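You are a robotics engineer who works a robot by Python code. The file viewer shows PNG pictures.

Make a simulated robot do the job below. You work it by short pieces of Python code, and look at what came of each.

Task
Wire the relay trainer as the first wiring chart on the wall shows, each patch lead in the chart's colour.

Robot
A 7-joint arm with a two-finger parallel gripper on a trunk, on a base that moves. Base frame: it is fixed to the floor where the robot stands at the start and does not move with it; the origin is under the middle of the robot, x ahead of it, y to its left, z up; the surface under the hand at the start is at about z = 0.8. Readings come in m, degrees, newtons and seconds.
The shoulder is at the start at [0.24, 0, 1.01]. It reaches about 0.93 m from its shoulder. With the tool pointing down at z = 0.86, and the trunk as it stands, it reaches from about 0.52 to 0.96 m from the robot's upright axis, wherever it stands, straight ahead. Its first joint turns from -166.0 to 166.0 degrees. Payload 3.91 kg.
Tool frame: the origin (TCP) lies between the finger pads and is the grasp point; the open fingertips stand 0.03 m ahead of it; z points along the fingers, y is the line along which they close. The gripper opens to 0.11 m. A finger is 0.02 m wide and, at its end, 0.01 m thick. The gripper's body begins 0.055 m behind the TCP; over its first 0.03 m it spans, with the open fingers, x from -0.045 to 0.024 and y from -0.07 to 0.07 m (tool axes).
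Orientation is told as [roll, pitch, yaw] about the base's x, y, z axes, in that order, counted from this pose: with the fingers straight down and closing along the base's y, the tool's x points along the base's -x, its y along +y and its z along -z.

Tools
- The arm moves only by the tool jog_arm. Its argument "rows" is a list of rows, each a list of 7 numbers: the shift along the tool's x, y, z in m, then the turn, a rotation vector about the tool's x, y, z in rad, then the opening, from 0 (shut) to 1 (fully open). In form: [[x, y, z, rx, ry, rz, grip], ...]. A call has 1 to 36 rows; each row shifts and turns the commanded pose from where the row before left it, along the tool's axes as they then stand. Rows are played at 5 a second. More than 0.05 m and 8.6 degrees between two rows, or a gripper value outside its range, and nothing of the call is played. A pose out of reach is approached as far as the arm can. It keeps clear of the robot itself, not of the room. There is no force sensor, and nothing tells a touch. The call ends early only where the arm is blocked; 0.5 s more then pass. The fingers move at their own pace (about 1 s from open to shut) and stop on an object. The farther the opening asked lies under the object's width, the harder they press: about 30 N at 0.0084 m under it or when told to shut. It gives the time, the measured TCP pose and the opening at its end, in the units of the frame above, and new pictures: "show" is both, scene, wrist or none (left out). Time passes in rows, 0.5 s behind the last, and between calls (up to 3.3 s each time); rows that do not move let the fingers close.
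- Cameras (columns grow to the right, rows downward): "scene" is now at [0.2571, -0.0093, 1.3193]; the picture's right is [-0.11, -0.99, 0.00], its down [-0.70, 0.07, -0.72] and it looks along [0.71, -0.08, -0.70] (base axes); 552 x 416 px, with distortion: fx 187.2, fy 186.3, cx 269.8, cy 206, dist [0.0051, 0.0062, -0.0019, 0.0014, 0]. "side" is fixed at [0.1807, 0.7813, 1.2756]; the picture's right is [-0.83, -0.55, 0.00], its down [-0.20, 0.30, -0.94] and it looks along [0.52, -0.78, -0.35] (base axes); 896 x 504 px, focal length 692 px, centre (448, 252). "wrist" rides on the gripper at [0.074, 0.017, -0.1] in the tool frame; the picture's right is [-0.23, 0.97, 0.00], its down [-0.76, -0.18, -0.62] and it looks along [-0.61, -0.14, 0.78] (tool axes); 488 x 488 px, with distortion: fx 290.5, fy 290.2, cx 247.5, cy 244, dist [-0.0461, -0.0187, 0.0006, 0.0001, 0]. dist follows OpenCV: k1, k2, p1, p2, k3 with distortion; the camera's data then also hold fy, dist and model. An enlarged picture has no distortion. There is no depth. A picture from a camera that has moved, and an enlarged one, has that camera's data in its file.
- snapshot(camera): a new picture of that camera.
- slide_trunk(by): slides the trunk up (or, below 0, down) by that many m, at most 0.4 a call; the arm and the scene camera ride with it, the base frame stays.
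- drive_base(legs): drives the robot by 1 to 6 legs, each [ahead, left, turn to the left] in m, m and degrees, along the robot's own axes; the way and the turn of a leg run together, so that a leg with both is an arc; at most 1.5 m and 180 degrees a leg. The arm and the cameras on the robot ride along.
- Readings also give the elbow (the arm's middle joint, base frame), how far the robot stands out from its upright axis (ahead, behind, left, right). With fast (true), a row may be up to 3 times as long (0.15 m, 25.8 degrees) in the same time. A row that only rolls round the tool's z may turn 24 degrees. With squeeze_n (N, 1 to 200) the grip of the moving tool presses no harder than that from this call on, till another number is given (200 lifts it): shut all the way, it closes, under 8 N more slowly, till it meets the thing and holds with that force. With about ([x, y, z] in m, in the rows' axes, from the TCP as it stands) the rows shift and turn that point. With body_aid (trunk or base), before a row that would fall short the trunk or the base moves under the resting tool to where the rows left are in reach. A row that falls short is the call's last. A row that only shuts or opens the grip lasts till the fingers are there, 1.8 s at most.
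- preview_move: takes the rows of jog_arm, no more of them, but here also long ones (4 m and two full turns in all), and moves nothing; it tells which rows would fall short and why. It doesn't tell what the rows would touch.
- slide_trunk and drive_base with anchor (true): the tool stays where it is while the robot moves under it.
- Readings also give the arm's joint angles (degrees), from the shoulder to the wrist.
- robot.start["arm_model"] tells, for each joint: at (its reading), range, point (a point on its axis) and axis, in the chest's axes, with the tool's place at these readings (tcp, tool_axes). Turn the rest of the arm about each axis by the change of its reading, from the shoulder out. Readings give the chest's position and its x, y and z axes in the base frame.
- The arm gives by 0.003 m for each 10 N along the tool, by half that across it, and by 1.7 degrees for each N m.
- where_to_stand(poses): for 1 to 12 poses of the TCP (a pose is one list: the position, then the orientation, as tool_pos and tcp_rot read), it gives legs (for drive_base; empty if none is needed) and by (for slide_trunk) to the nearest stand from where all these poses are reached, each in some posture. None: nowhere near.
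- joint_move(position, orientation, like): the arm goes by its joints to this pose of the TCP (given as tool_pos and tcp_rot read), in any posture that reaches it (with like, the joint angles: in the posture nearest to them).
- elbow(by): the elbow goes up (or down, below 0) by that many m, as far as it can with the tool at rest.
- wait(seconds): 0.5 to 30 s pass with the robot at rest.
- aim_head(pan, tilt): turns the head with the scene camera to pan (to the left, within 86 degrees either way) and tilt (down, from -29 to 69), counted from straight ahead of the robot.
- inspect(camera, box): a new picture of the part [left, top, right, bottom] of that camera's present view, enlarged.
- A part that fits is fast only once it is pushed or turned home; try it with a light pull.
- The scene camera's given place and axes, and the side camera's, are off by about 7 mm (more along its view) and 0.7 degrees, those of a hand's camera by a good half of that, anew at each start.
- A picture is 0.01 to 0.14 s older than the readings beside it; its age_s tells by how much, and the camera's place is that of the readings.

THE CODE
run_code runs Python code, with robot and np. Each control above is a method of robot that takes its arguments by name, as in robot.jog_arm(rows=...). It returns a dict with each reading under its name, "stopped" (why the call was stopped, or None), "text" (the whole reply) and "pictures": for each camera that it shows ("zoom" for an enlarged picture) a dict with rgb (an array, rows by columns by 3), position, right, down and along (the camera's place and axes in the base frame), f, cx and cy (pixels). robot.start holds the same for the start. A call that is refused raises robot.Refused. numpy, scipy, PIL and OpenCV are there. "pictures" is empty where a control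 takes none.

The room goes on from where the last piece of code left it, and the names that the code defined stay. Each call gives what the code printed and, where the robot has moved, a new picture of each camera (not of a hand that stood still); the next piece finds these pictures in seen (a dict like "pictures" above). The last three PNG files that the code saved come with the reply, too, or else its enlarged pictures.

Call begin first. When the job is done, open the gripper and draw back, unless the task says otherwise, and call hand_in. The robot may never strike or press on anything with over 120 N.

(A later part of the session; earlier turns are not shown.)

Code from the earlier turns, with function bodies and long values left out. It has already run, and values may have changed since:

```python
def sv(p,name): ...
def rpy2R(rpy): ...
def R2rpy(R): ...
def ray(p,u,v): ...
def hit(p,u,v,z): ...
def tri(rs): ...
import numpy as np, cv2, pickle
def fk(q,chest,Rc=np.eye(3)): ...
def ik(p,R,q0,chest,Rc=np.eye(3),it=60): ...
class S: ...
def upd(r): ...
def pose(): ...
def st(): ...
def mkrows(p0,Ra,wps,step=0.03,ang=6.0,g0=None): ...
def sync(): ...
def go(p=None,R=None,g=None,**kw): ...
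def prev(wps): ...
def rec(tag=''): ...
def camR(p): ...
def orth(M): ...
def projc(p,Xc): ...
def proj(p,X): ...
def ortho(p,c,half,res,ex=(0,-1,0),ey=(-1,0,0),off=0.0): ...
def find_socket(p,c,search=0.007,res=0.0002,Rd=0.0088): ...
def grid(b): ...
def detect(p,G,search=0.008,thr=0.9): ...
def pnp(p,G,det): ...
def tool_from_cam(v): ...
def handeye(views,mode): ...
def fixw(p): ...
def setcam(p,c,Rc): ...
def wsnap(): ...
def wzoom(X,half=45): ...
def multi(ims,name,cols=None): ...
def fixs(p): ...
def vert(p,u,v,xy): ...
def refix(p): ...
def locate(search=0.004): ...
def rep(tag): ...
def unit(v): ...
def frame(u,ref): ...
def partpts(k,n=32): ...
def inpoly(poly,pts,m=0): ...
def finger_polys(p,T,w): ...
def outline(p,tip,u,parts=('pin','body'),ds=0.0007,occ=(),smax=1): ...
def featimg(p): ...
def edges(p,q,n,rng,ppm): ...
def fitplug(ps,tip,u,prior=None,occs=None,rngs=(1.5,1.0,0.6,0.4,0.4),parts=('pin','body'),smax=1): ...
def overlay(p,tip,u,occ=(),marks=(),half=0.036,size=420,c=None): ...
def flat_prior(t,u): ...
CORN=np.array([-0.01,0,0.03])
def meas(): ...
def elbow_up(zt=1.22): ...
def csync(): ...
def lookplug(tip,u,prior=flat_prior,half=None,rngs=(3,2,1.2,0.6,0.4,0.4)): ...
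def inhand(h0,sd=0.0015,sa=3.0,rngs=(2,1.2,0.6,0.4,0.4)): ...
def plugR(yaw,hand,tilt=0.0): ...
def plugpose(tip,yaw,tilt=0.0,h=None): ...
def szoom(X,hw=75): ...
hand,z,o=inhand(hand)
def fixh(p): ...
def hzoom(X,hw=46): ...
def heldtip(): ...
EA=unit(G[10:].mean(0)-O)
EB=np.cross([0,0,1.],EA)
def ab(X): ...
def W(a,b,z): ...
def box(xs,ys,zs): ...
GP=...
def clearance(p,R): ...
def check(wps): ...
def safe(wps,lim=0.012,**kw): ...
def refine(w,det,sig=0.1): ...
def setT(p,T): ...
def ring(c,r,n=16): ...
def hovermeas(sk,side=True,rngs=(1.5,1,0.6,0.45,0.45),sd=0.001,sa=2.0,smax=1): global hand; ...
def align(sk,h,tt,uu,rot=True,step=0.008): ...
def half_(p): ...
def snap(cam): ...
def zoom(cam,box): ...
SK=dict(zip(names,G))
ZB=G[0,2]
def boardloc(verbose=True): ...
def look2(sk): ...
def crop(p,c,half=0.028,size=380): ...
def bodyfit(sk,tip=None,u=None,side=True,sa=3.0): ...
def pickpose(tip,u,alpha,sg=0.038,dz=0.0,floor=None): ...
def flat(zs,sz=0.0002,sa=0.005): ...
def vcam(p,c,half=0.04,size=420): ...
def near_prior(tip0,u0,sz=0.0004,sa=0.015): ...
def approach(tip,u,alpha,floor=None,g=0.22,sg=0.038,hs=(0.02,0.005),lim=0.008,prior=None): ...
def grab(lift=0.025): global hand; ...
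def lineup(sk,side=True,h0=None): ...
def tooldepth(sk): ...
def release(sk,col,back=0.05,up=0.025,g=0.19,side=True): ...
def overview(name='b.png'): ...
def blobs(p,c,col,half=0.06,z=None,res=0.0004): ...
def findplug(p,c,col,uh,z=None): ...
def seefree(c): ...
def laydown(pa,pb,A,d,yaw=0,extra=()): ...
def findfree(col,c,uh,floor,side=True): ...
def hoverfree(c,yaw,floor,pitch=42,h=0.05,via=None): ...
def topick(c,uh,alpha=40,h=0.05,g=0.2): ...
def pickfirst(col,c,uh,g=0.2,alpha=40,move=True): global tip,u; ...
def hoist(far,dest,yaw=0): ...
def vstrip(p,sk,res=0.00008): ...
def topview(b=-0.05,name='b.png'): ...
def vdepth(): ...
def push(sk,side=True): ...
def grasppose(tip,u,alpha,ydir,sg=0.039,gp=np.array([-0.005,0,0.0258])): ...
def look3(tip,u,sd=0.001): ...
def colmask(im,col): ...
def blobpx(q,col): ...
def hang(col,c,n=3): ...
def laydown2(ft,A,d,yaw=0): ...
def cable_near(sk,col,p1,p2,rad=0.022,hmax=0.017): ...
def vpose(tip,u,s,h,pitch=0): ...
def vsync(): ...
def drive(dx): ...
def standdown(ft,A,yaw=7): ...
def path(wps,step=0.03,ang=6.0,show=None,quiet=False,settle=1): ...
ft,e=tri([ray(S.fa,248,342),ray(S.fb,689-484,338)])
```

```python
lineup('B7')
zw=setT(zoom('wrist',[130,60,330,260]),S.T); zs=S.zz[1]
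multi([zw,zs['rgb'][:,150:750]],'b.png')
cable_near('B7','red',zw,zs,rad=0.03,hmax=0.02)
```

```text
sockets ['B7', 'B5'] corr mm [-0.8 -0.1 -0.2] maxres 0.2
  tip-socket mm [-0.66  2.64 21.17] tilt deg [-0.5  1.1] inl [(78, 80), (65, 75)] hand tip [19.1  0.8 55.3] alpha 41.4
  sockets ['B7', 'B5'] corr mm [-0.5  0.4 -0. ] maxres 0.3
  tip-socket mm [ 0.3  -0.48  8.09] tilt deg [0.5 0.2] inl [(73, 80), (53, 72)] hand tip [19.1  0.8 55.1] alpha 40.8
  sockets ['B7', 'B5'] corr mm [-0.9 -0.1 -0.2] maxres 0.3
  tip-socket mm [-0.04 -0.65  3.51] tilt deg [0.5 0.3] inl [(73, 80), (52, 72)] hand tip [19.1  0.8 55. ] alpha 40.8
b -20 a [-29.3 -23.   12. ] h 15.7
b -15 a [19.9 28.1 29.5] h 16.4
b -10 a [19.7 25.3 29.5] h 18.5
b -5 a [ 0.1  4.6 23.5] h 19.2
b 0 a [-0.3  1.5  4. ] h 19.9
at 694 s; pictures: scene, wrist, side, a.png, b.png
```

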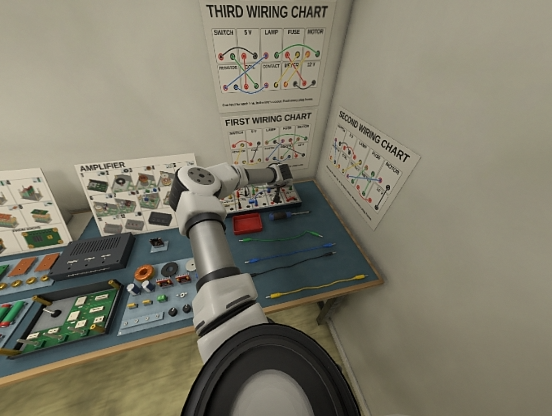

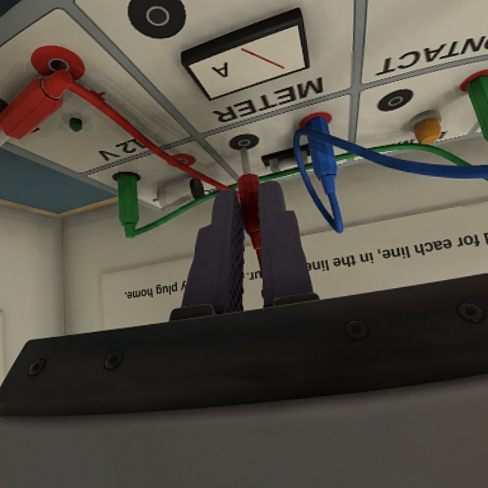

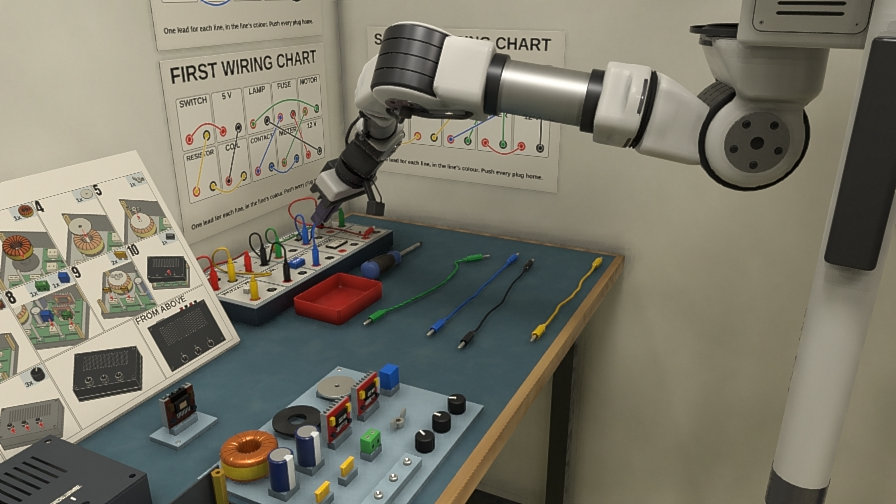

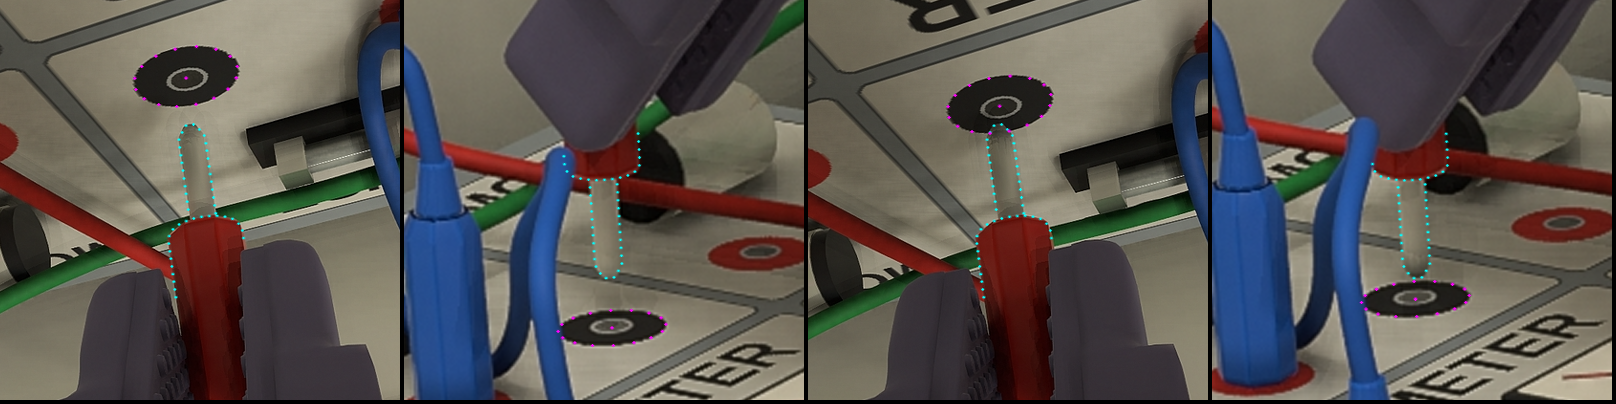

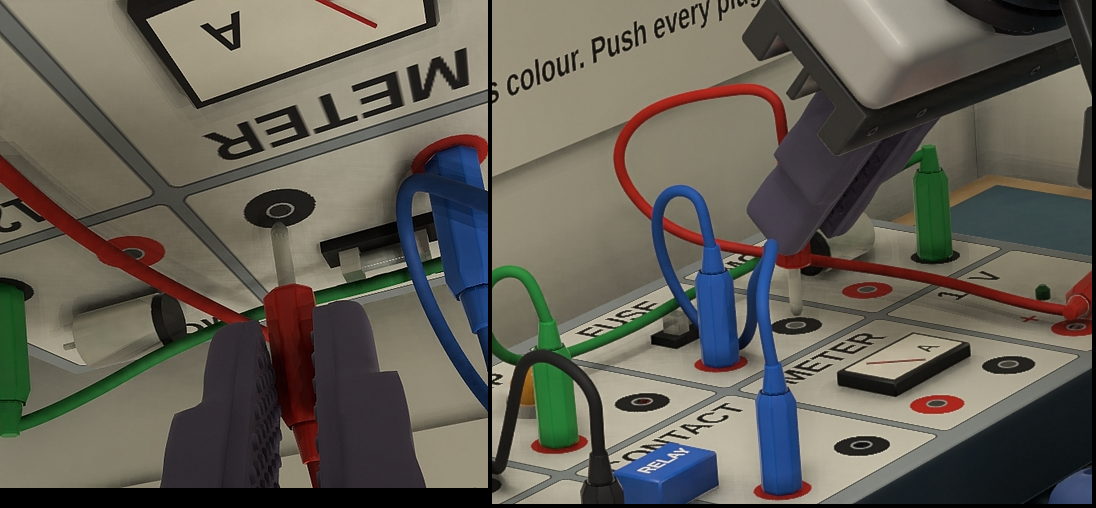

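```python
push('B7'); release('B7','red',g=0.17); multi([vstrip(szoom(SK[k]+[0,0,0.02]),k,0.00012) for k in ('B0','B7')]+S.ov[:1],'c.png'); overview()
hoverfree(W(0.008,-0.145,0),108,ZB,via=[(S.p+[-0.02,0,0.04],None,0.3),(W(-0.02,-0.12,0.99),rpy2R([0,0,55]))])
tip,u=findfree('red',W(0.01,-0.152,0),-EB,ZB); print(ab(tip))
```

```text
depths [4.9, 10.9, 16.8, 16.7] last cmd 25 under light pull 17.2
at [ 1.0118 -0.1041  0.9324] [-1.1, -41.4, 0.7] err mm [ 1.6 -1.7 -2.5] w 0.0188 q [-29 107 115  90 116  48 101] elb [0.65 0.15 1.22]
  depth mm 16.41 tilt [ 0.6 -0.5] [(94, 105), (81, 103)] tool says [-31.5  -0.2  44.2] cmd [-33.    0.7  45.5]
clear {'back': 0.119, 'right': 0.161, 'poster': 0.201, 'board': 0.09, 'table': 0.123}
at [ 0.9961 -0.149   0.913 ] [0.3, 41.7, 108.3] err mm [ 0.2  0.5 -1.4] w 0.0334 q [-33  85  93  70  65  53  46] elb [0.65 0.17 1.1 ]
elbow [0.652 0.139 1.202]
blob [ 0.9967 -0.1661  0.8424] [ 0.3172 -0.9483 -0.    ] 430 off [-6.  2.]
  hyp 0 [ 1.0088 -0.2004  0.841 ] [ 0.3332 -0.9428 -0.0059] [(146, 153)] [(145, 153), (51, 90)]
  hyp 10.5 [ 1.0088 -0.2004  0.841 ] [ 0.3334 -0.9428 -0.0072] [(133, 148)] [(144, 152), (52, 88)]
[ 0.0122 -0.1847  0.841 ]
at 712 s; pictures: scene, wrist, side, c.png, b.png, a.png
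```

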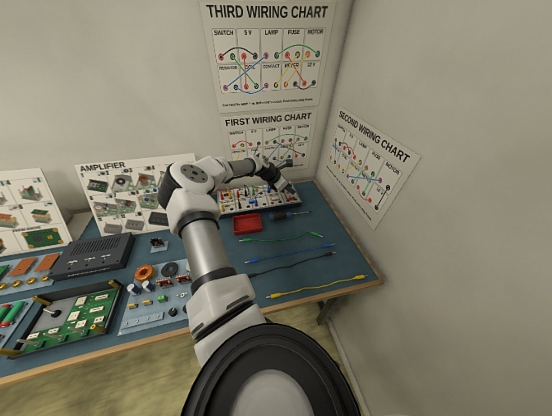

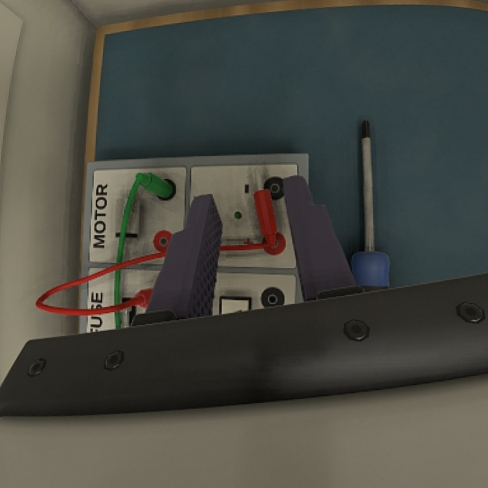

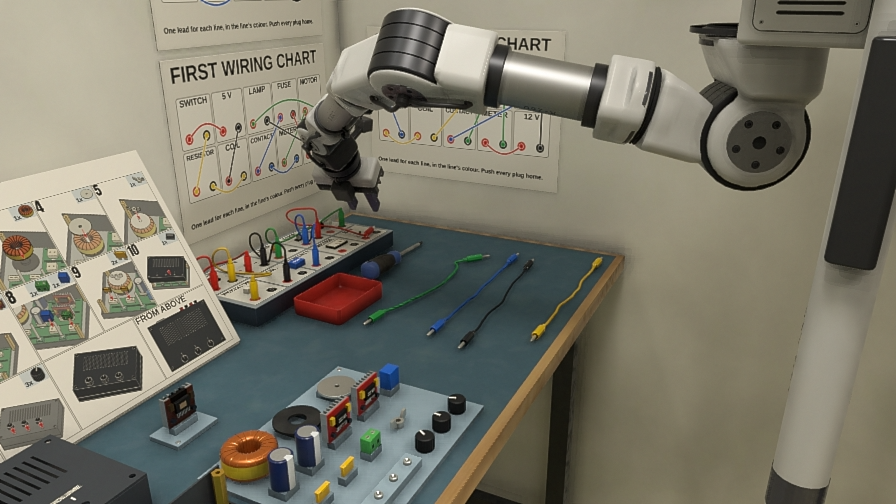

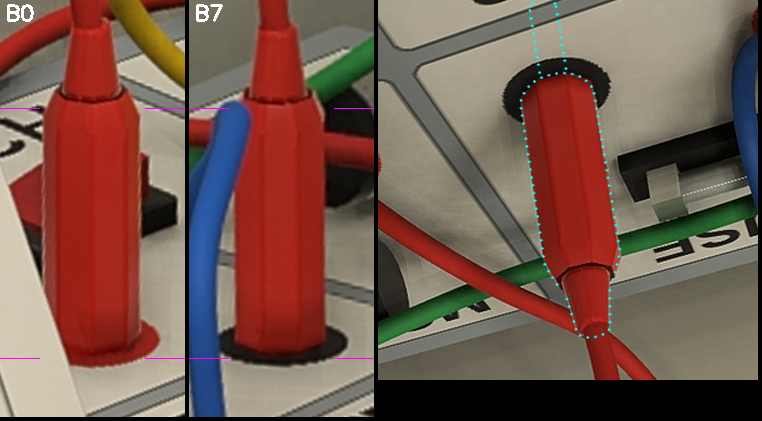

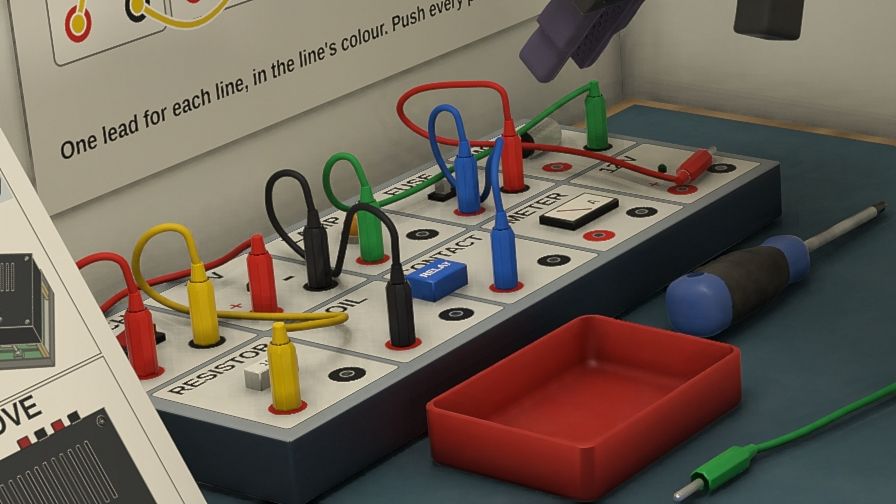

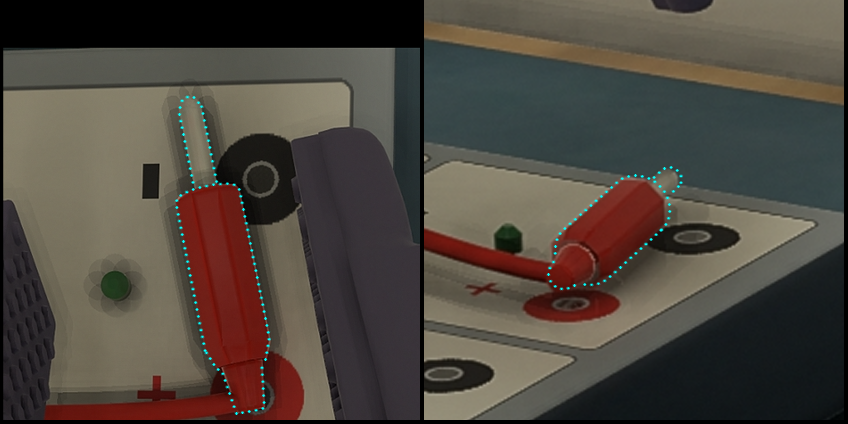

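```python
import inspect as _i
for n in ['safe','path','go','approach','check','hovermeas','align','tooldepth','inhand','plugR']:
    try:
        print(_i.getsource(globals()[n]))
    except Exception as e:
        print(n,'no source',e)
overview('b.png'); sv(robot.snapshot(camera='wrist')['pictures']['wrist'],'c.png')
```

```text
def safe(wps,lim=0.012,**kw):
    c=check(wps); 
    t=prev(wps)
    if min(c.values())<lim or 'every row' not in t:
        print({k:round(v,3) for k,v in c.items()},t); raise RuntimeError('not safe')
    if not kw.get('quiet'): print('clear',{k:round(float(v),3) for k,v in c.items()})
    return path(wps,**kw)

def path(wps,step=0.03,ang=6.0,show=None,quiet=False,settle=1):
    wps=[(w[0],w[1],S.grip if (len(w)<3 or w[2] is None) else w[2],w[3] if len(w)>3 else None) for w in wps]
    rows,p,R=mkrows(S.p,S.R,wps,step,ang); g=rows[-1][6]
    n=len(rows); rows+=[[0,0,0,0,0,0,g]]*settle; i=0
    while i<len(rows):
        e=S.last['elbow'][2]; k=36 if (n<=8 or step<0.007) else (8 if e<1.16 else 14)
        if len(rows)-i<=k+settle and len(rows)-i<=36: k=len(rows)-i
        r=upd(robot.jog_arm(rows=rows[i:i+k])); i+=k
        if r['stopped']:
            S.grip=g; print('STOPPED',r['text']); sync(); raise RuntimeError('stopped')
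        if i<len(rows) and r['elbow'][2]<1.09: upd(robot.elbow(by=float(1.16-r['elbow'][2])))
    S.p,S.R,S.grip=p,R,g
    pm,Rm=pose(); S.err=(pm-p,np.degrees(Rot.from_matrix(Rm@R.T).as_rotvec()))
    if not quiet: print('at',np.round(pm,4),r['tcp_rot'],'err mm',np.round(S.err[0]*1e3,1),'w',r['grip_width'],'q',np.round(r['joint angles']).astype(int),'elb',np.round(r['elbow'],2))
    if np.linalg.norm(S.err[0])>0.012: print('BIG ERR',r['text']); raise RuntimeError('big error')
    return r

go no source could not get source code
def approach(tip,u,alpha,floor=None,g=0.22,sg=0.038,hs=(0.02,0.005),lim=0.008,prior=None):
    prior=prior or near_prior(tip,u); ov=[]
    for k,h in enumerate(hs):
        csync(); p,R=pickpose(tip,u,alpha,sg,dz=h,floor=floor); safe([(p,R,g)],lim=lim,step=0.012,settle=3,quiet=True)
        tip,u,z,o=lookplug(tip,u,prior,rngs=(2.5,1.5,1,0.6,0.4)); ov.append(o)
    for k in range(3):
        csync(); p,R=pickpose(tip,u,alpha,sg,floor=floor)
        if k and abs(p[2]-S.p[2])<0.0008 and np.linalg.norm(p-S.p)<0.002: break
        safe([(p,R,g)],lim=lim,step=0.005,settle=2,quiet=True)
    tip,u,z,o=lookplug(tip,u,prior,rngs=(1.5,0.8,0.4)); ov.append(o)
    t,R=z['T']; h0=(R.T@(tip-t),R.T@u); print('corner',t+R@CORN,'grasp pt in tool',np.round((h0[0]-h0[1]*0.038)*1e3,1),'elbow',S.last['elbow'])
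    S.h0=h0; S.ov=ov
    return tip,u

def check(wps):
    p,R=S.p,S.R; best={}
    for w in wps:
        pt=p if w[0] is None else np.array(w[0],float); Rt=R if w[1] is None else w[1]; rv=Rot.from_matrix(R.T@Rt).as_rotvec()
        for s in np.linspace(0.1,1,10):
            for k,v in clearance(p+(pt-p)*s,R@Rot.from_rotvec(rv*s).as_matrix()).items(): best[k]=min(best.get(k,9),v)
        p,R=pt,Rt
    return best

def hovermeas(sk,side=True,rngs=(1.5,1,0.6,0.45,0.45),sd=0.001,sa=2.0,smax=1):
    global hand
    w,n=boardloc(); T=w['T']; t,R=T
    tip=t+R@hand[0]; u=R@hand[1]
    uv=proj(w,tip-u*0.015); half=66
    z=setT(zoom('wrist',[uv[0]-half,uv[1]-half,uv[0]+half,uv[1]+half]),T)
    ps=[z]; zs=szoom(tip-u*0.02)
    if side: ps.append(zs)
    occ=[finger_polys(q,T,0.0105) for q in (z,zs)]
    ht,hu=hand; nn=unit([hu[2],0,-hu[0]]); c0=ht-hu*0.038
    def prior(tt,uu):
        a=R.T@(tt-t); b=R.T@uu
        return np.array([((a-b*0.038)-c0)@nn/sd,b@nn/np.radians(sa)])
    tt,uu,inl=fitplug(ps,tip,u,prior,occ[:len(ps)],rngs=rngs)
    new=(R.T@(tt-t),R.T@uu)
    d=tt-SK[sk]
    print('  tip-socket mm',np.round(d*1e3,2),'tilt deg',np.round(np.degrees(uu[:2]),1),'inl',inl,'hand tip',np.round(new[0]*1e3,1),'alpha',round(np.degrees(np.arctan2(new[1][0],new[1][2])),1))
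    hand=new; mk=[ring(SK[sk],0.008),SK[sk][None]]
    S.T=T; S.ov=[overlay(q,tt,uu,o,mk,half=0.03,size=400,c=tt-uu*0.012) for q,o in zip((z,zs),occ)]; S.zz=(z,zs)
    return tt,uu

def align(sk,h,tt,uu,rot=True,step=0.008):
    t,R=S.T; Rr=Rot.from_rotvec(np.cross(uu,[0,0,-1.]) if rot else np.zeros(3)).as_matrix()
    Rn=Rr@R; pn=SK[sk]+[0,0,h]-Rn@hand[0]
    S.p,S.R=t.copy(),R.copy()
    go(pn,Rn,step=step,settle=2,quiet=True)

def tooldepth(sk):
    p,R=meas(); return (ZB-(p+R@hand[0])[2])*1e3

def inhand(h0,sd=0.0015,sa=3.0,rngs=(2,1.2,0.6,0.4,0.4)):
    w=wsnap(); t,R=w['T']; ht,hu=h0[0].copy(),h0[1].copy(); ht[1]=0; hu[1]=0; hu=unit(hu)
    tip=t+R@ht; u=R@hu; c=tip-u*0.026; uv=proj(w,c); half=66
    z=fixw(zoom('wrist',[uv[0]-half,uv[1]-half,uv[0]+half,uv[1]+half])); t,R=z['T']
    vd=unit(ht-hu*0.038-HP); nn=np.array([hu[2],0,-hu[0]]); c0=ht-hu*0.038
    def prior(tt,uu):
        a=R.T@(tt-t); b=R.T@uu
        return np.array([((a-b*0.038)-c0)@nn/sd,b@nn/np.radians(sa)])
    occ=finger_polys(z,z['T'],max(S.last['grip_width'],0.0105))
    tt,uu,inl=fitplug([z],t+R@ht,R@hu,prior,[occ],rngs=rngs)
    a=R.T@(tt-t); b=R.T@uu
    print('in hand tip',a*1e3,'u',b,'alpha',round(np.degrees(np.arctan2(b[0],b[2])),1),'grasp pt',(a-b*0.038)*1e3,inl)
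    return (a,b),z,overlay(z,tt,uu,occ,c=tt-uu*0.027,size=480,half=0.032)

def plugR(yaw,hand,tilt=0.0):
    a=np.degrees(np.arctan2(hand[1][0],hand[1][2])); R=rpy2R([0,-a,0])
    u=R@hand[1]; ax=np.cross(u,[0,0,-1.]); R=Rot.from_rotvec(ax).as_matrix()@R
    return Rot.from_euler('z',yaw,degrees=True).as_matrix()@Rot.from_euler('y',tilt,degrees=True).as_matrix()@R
at 712 s; pictures: b.png, c.png
```

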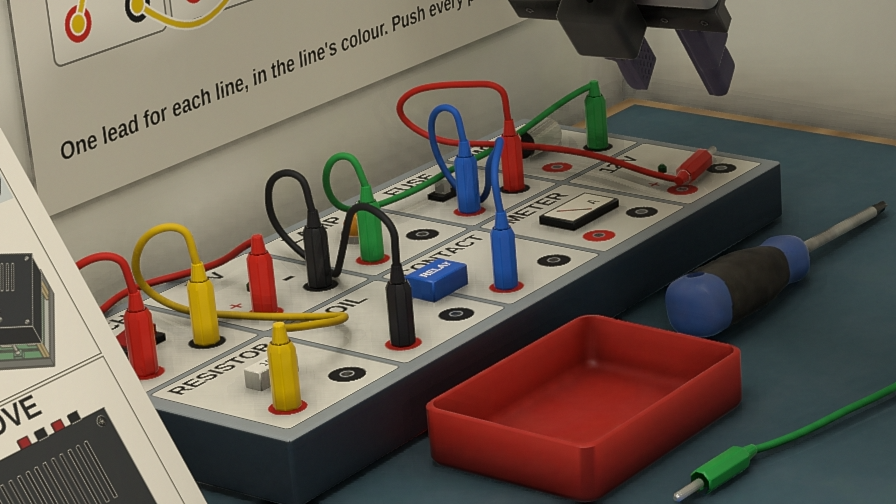

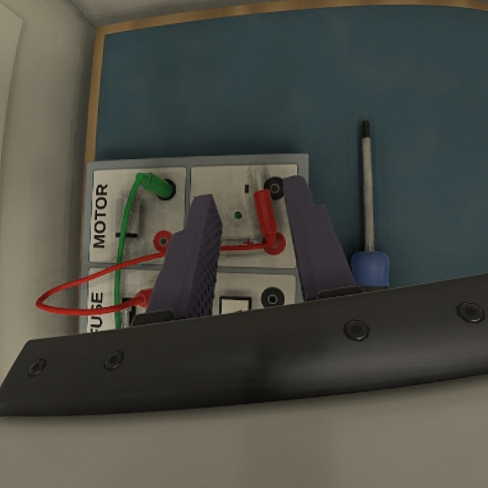

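```python
tip,u=approach(tip,u,42,floor=ZB,g=0.18,sg=0.037,hs=(0.025,0.008))
multi(S.ov,'a.png'); sv(szoom(tip-u*0.035,60),'b.png')
```

```text
plug tip [ 1.0089 -0.2001  0.8407] u [ 0.3347 -0.9423 -0.0108] inl [(96, 106)] moved [ 0.   0.3 -0.3]
plug tip [ 1.0083 -0.2001  0.8417] u [ 0.3338 -0.9426  0.0126] inl [(139, 152)] moved [-0.5  0.   1. ]
plug tip [ 1.0085 -0.2001  0.842 ] u [ 0.3336 -0.9425  0.018 ] inl [(132, 150)] moved [ 0.2 -0.   0.2]
corner [ 0.9967 -0.1654  0.8351] grasp pt in tool [-6.2  0.5 24.9] elbow [0.6496, 0.1609, 1.1444]
at 715 s; pictures: scene, wrist, side, a.png, b.png
```

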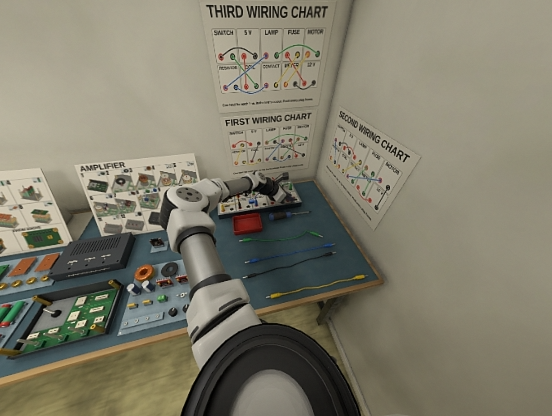

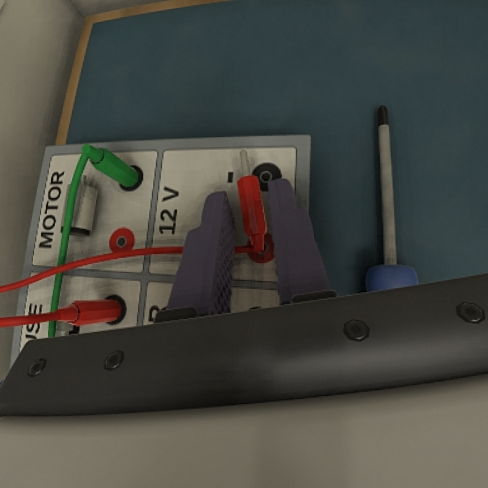

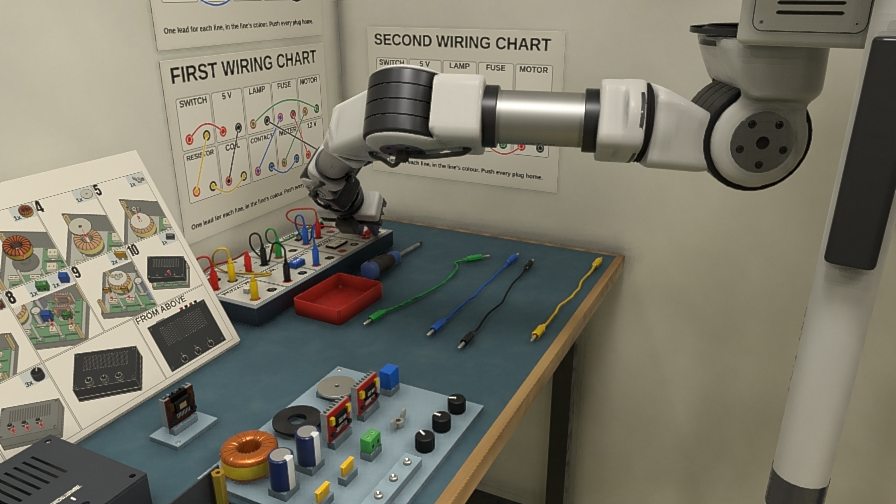

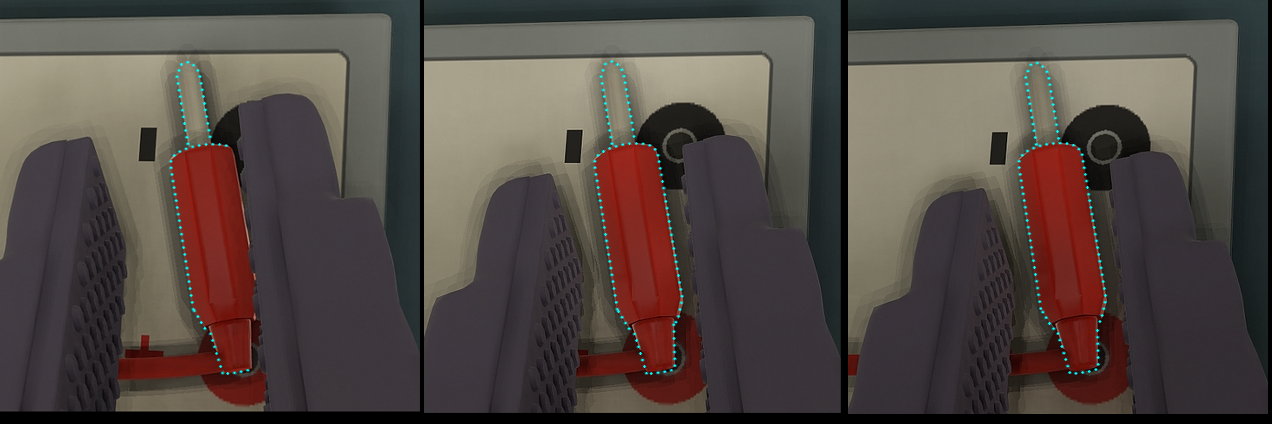

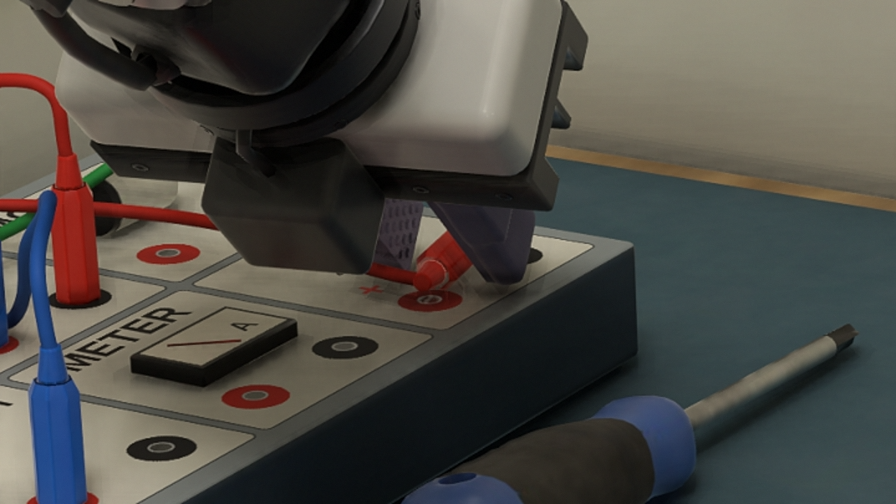

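```python
o=grab(); multi([o],'a.png'); overview('b.png'); print(S.last['joint angles'])
```

```text
width 0.0099
in hand tip [19.1073  0.6296 53.437 ] u [0.677  0.0103 0.7359] alpha 42.6 grasp pt [-6.6182  0.2378 25.4719] [(71, 79)]
[-30.9, 98.0, 119.1, 72.6, 20.6, 33.3, 71.2]
at 718 s; pictures: scene, wrist, side, a.png, b.png
```

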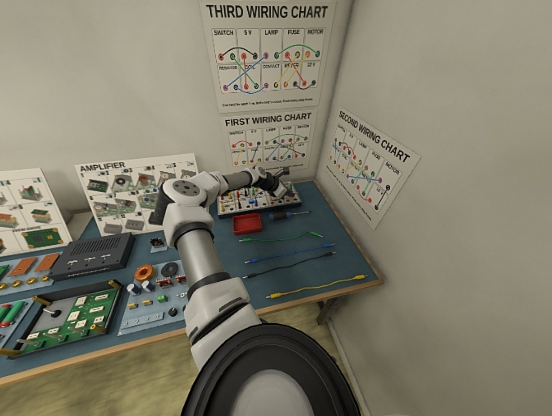

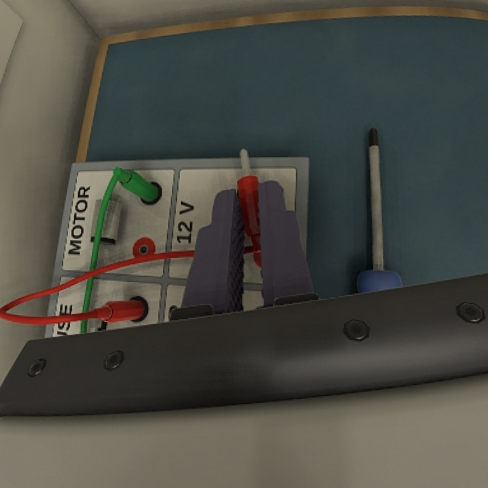

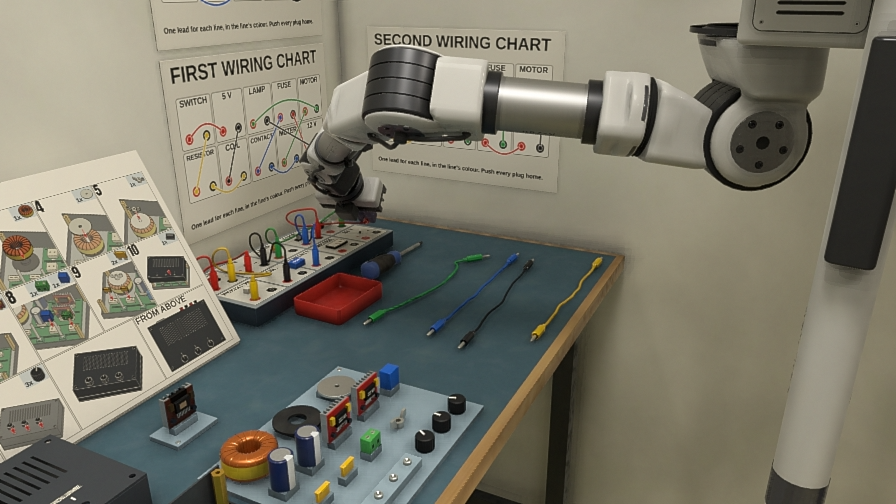

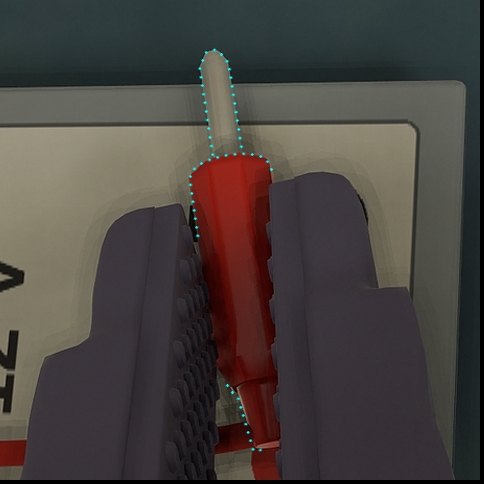

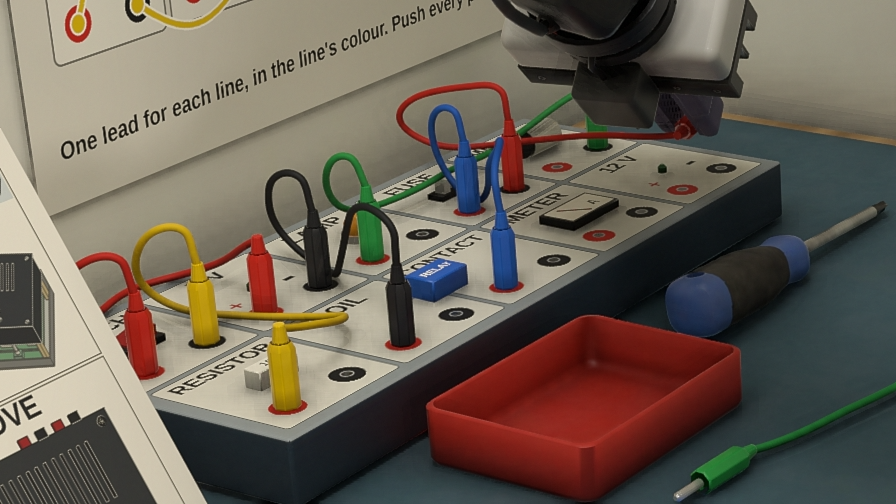

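```python
def tailpose(tail,R,h=None):
    h=h or hand; return np.array(tail)-R@(h[0]-h[1]*0.055),R
tl=S.p+S.R@(hand[0]-hand[1]*0.055); print(tl,SK['F8'],R2rpy(S.R))
Rf=plugR(8,hand)
wps=[tailpose(tl+[0,0,0.035],rpy2R([0,30,105])),tailpose(SK['F8']+[-0.005,0.01,0.095],rpy2R([0,-5,70])),tailpose(SK['F8']+[-0.005,0.015,0.095],rpy2R([0,-30,35])),tailpose(SK['F8']+[0,0.01,0.09],Rf)]
print(check(wps),prev(wps))
safe(wps,step=0.015,ang=5,settle=4); overview('b.png')
```

```text
[ 0.9906 -0.1483  0.8652] [ 0.9904 -0.1506  0.8354] [  0.0513  48.7843 109.5717]
{'back': np.float64(0.11982815529205942), 'right': np.float64(0.11624424726019772), 'poster': np.float64(0.1858940575079952), 'board': np.float64(0.0600045117135275), 'table': np.float64(0.09337187778254885)} every row is in reach
clear {'back': 0.12, 'right': 0.116, 'poster': 0.186, 'board': 0.06, 'table': 0.093}
at [ 0.9675 -0.1455  0.9216] [-0.8, -42.9, 8.3] err mm [-1.  -1.8 -1.1] w 0.0097 q [-24 108 116  97 122  58  82] elb [0.66 0.11 1.22]
at 725 s; pictures: scene, wrist, side, b.png
```

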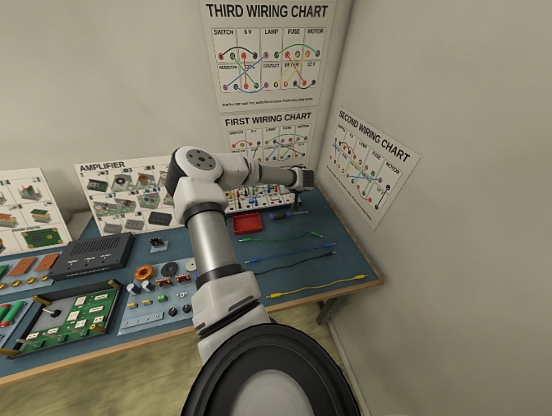

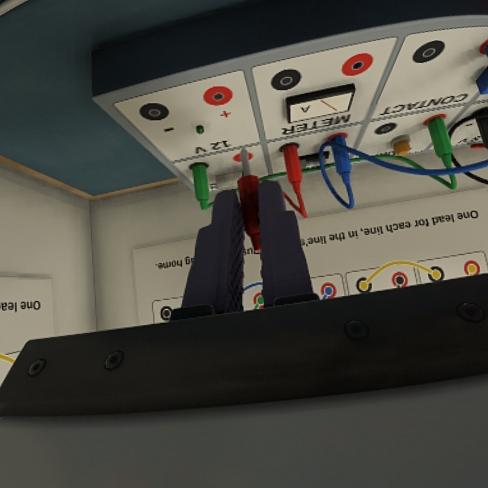

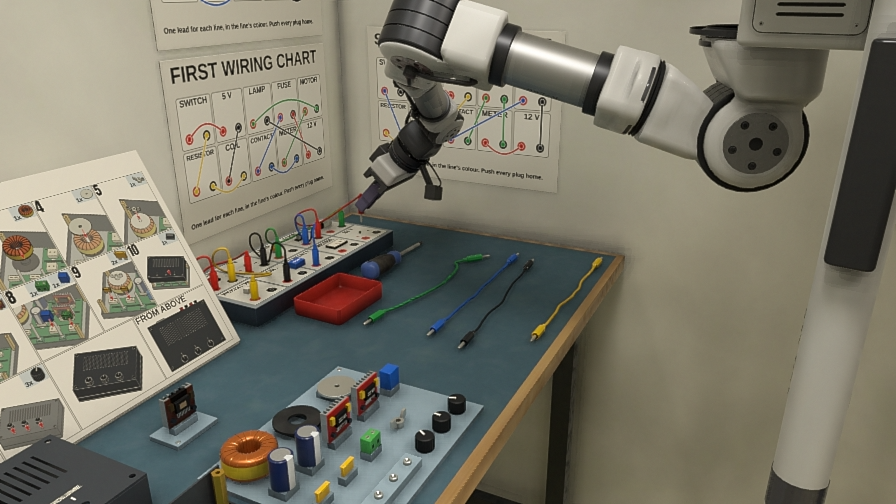

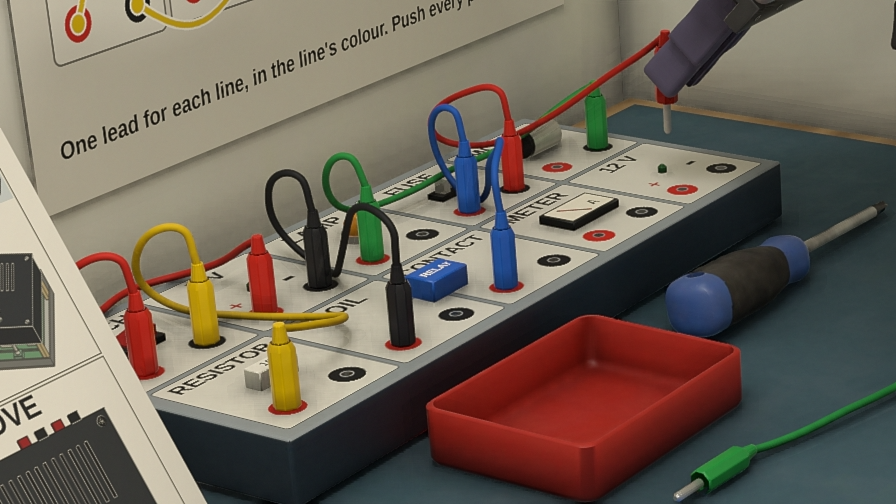

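```python
csync(); safe([plugpose(SK['F8']+[0,0,0.025],8)],step=0.006,settle=3,quiet=True)
lineup('F8')
```

```text
sockets ['F7', 'F8', 'F9', 'F5', 'F6', 'B5'] corr mm [ 0.4 -0.2 -0.2] maxres 0.9
  tip-socket mm [ 0.63  0.55 24.52] tilt deg [0.2 0.8] inl [(69, 78), (64, 75)] hand tip [19.   0.8 54.3] alpha 42.0
  sockets ['F7', 'F8', 'F9', 'F5', 'F6', 'B5'] corr mm [-0.1 -0.9 -0.8] maxres 1.0
  tip-socket mm [0.49 0.06 9.33] tilt deg [-0.7 -0.1] inl [(72, 80), (56, 76)] hand tip [19.1  0.8 54.3] alpha 42.9
  sockets ['F7', 'F9', 'F5', 'F6', 'B5'] corr mm [0.2 0.4 0.6] maxres 0.9
  tip-socket mm [0.6  0.15 2.63] tilt deg [-0.  -0.2] inl [(71, 81), (60, 73)] hand tip [18.9  0.8 54.5] alpha 42.2
at 729 s; pictures: scene, wrist, side, a.png
```

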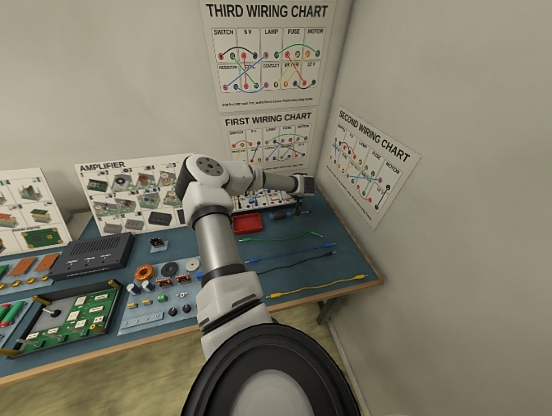

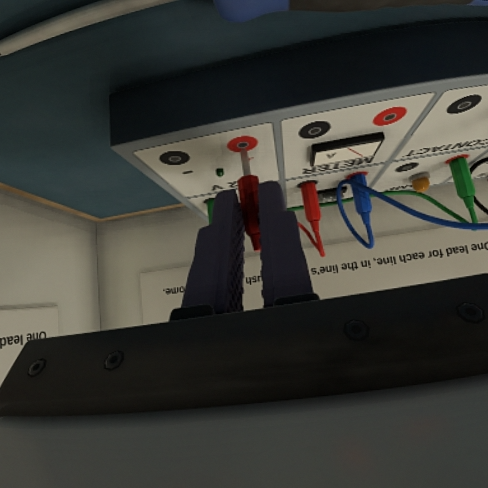

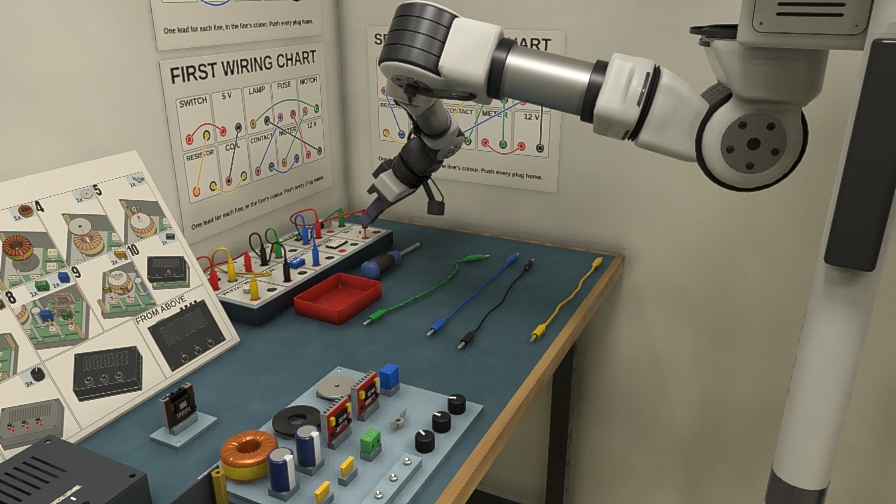

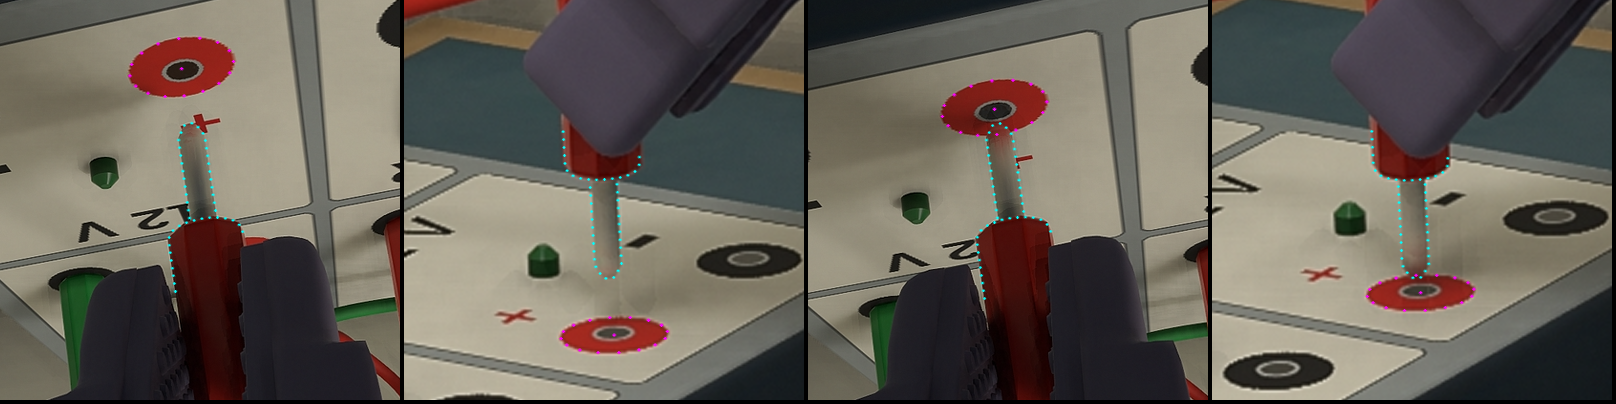

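```python
push('F8'); release('F8','red'); overview('b.png')
```

```text
depths [4.7, 11.0, 17.4, 17.4] last cmd 25 under light pull 17.7
at [ 0.9344 -0.1568  0.9319] [-1.4, -42.4, 9.4] err mm [-0.4  1.  -1.6] w 0.0206 q [-26 109 114 103 123  62  79] elb [0.65 0.12 1.24]
  depth mm 17.47 tilt [ 1.  -0.2] [(92, 105), (83, 102)] tool says [-32.6  -3.6  43.3] cmd [-33.3  -4.2  45.1]
at 739 s; pictures: scene, wrist, side, a.png, b.png
```

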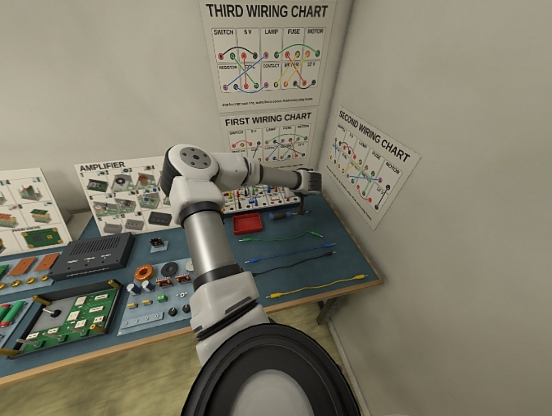

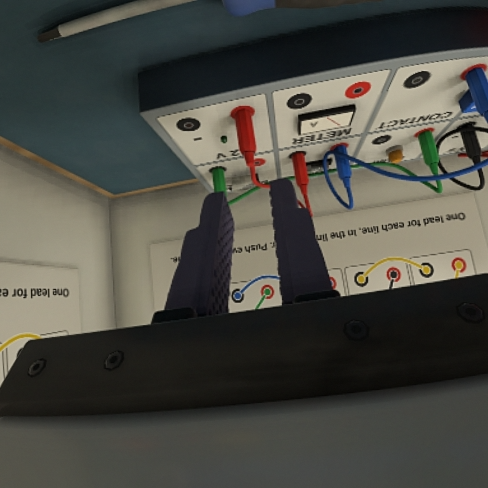

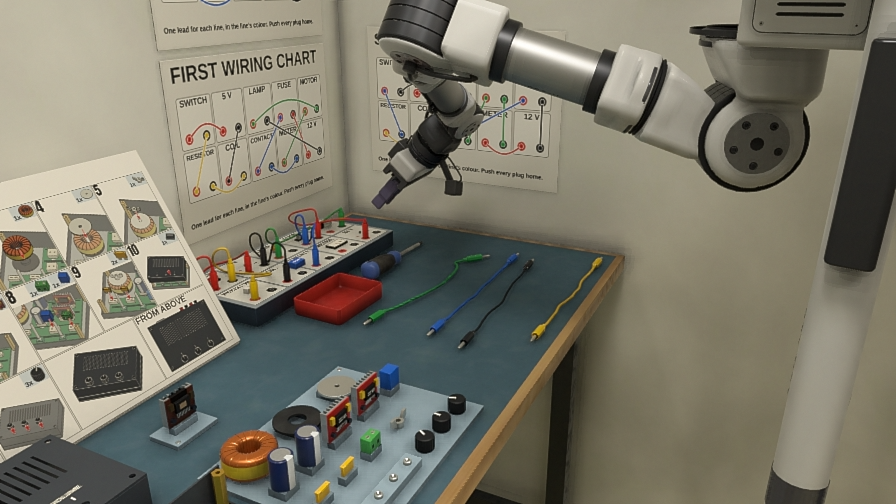

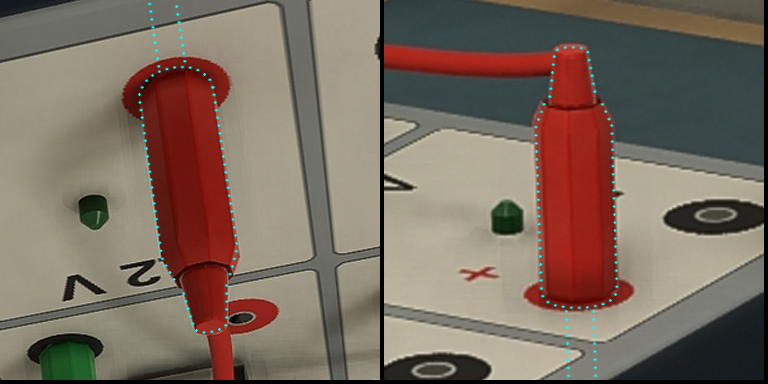

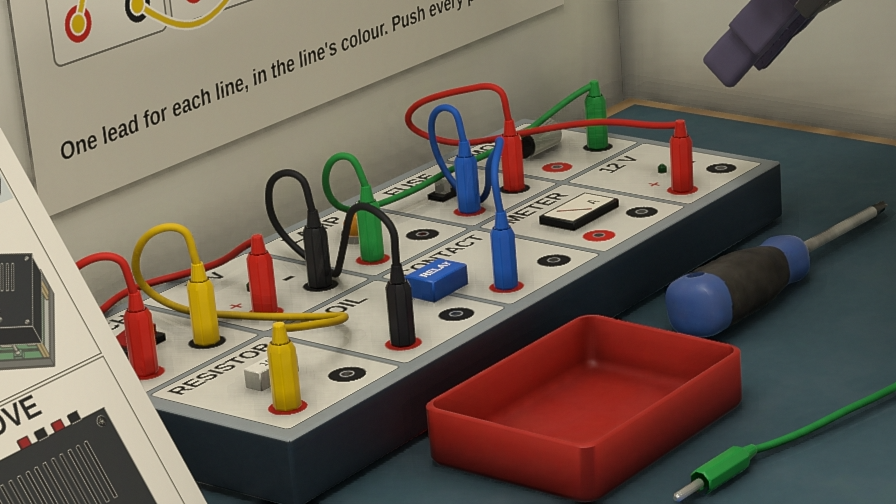

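```python
print(CORN,EA,EB,W(0,0,ZB))
sv(fixs(zoom('side',[150,95,350,208])),'a.png')
sv(fixs(zoom('side',[340,215,640,384])),'b.png')
```

```text
[-0.01  0.    0.03] [0.9925 0.1222 0.    ] [-0.1222  0.9925  0.    ] [ 0.9741 -0.0186  0.8354]
at 739 s; pictures: a.png, b.png
```

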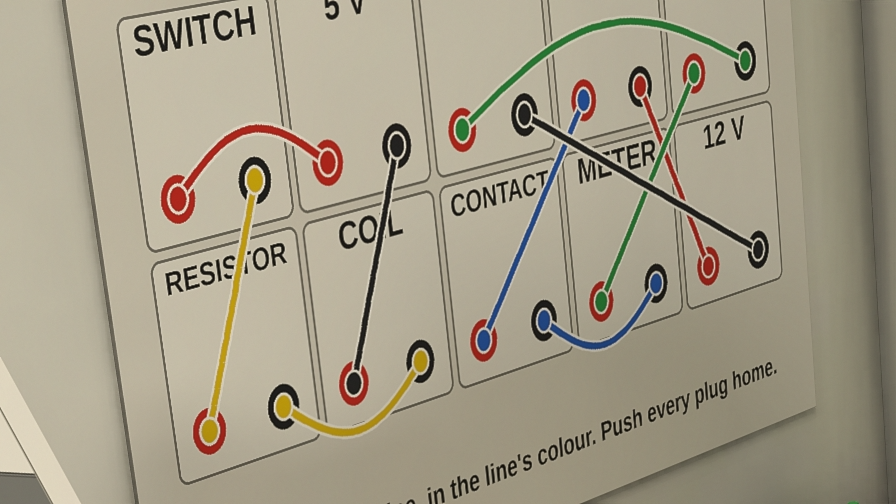

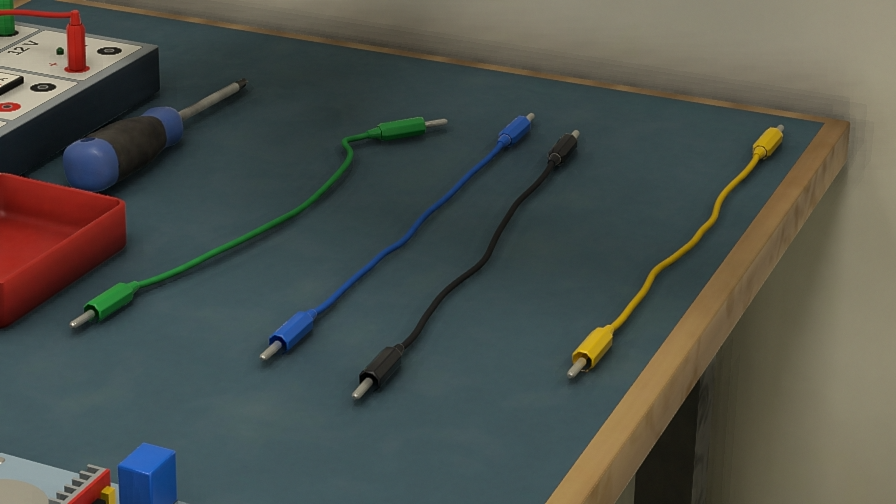

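```python
_clear0=clearance
def clearance(p,R):
    d=_clear0(p,R); P=GP[:,:3]@R.T+p; X=ab(P); r=GP[:,3]
    ds=np.stack([np.abs(X[:,0]+0.076)-0.016,np.maximum(X[:,1]+0.035,-0.13-X[:,1]),X[:,2]-0.834],1)
    d['driver']=(np.linalg.norm(np.maximum(ds,0),axis=1)-r).min()
    dt=np.stack([np.maximum(0.835-P[:,0],P[:,0]-0.93),np.maximum(-0.02-P[:,1],P[:,1]-0.10),P[:,2]-0.826],1)
    d['tray']=(np.linalg.norm(np.maximum(dt,0),axis=1)-r).min()
    return d
print(GP.shape,GP[:,:3].min(0),GP[:,:3].max(0))
z=fixs(zoom('side',[340,215,640,384]))
def onz(pic,px,py,h):
    o,d=ray(pic,px,py); return o+d*(h-o[2])/d[2]
t_=onz(z,446,122,0.8075); e_=onz(z,368,133,0.8075); print(t_,e_,unit(t_-e_),onz(z,135,286,0.8075))
gc=t_-unit(t_-e_)*0.032; gu=unit(t_-e_); print(gc)
topick(gc,gu,40,g=0.2)
z=wzoom([gc[0],gc[1],0.8075],70); sv(z,'a.png')
```

```text
(27, 4) [-0.045 -0.07  -0.205] [ 0.085  0.07  -0.055]
[ 0.7852 -0.2606  0.8075] [ 0.8157 -0.218   0.8075] [-0.5818 -0.8134  0.    ] [0.8001 0.0309 0.8075]
[ 0.8038 -0.2346  0.8075]
clear {'back': 0.182, 'right': 0.148, 'poster': 0.263, 'board': 0.087, 'table': 0.077, 'driver': 0.052, 'tray': 0.128}
at [ 0.8177 -0.2172  0.877 ] [-0.6, 50.2, 53.8] err mm [ 0.7 -1.  -0.7] w 0.0206 q [-32  75  90  79  55  78  85] elb [0.64 0.16 1.04]
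at 744 s; pictures: scene, wrist, side, a.png
```

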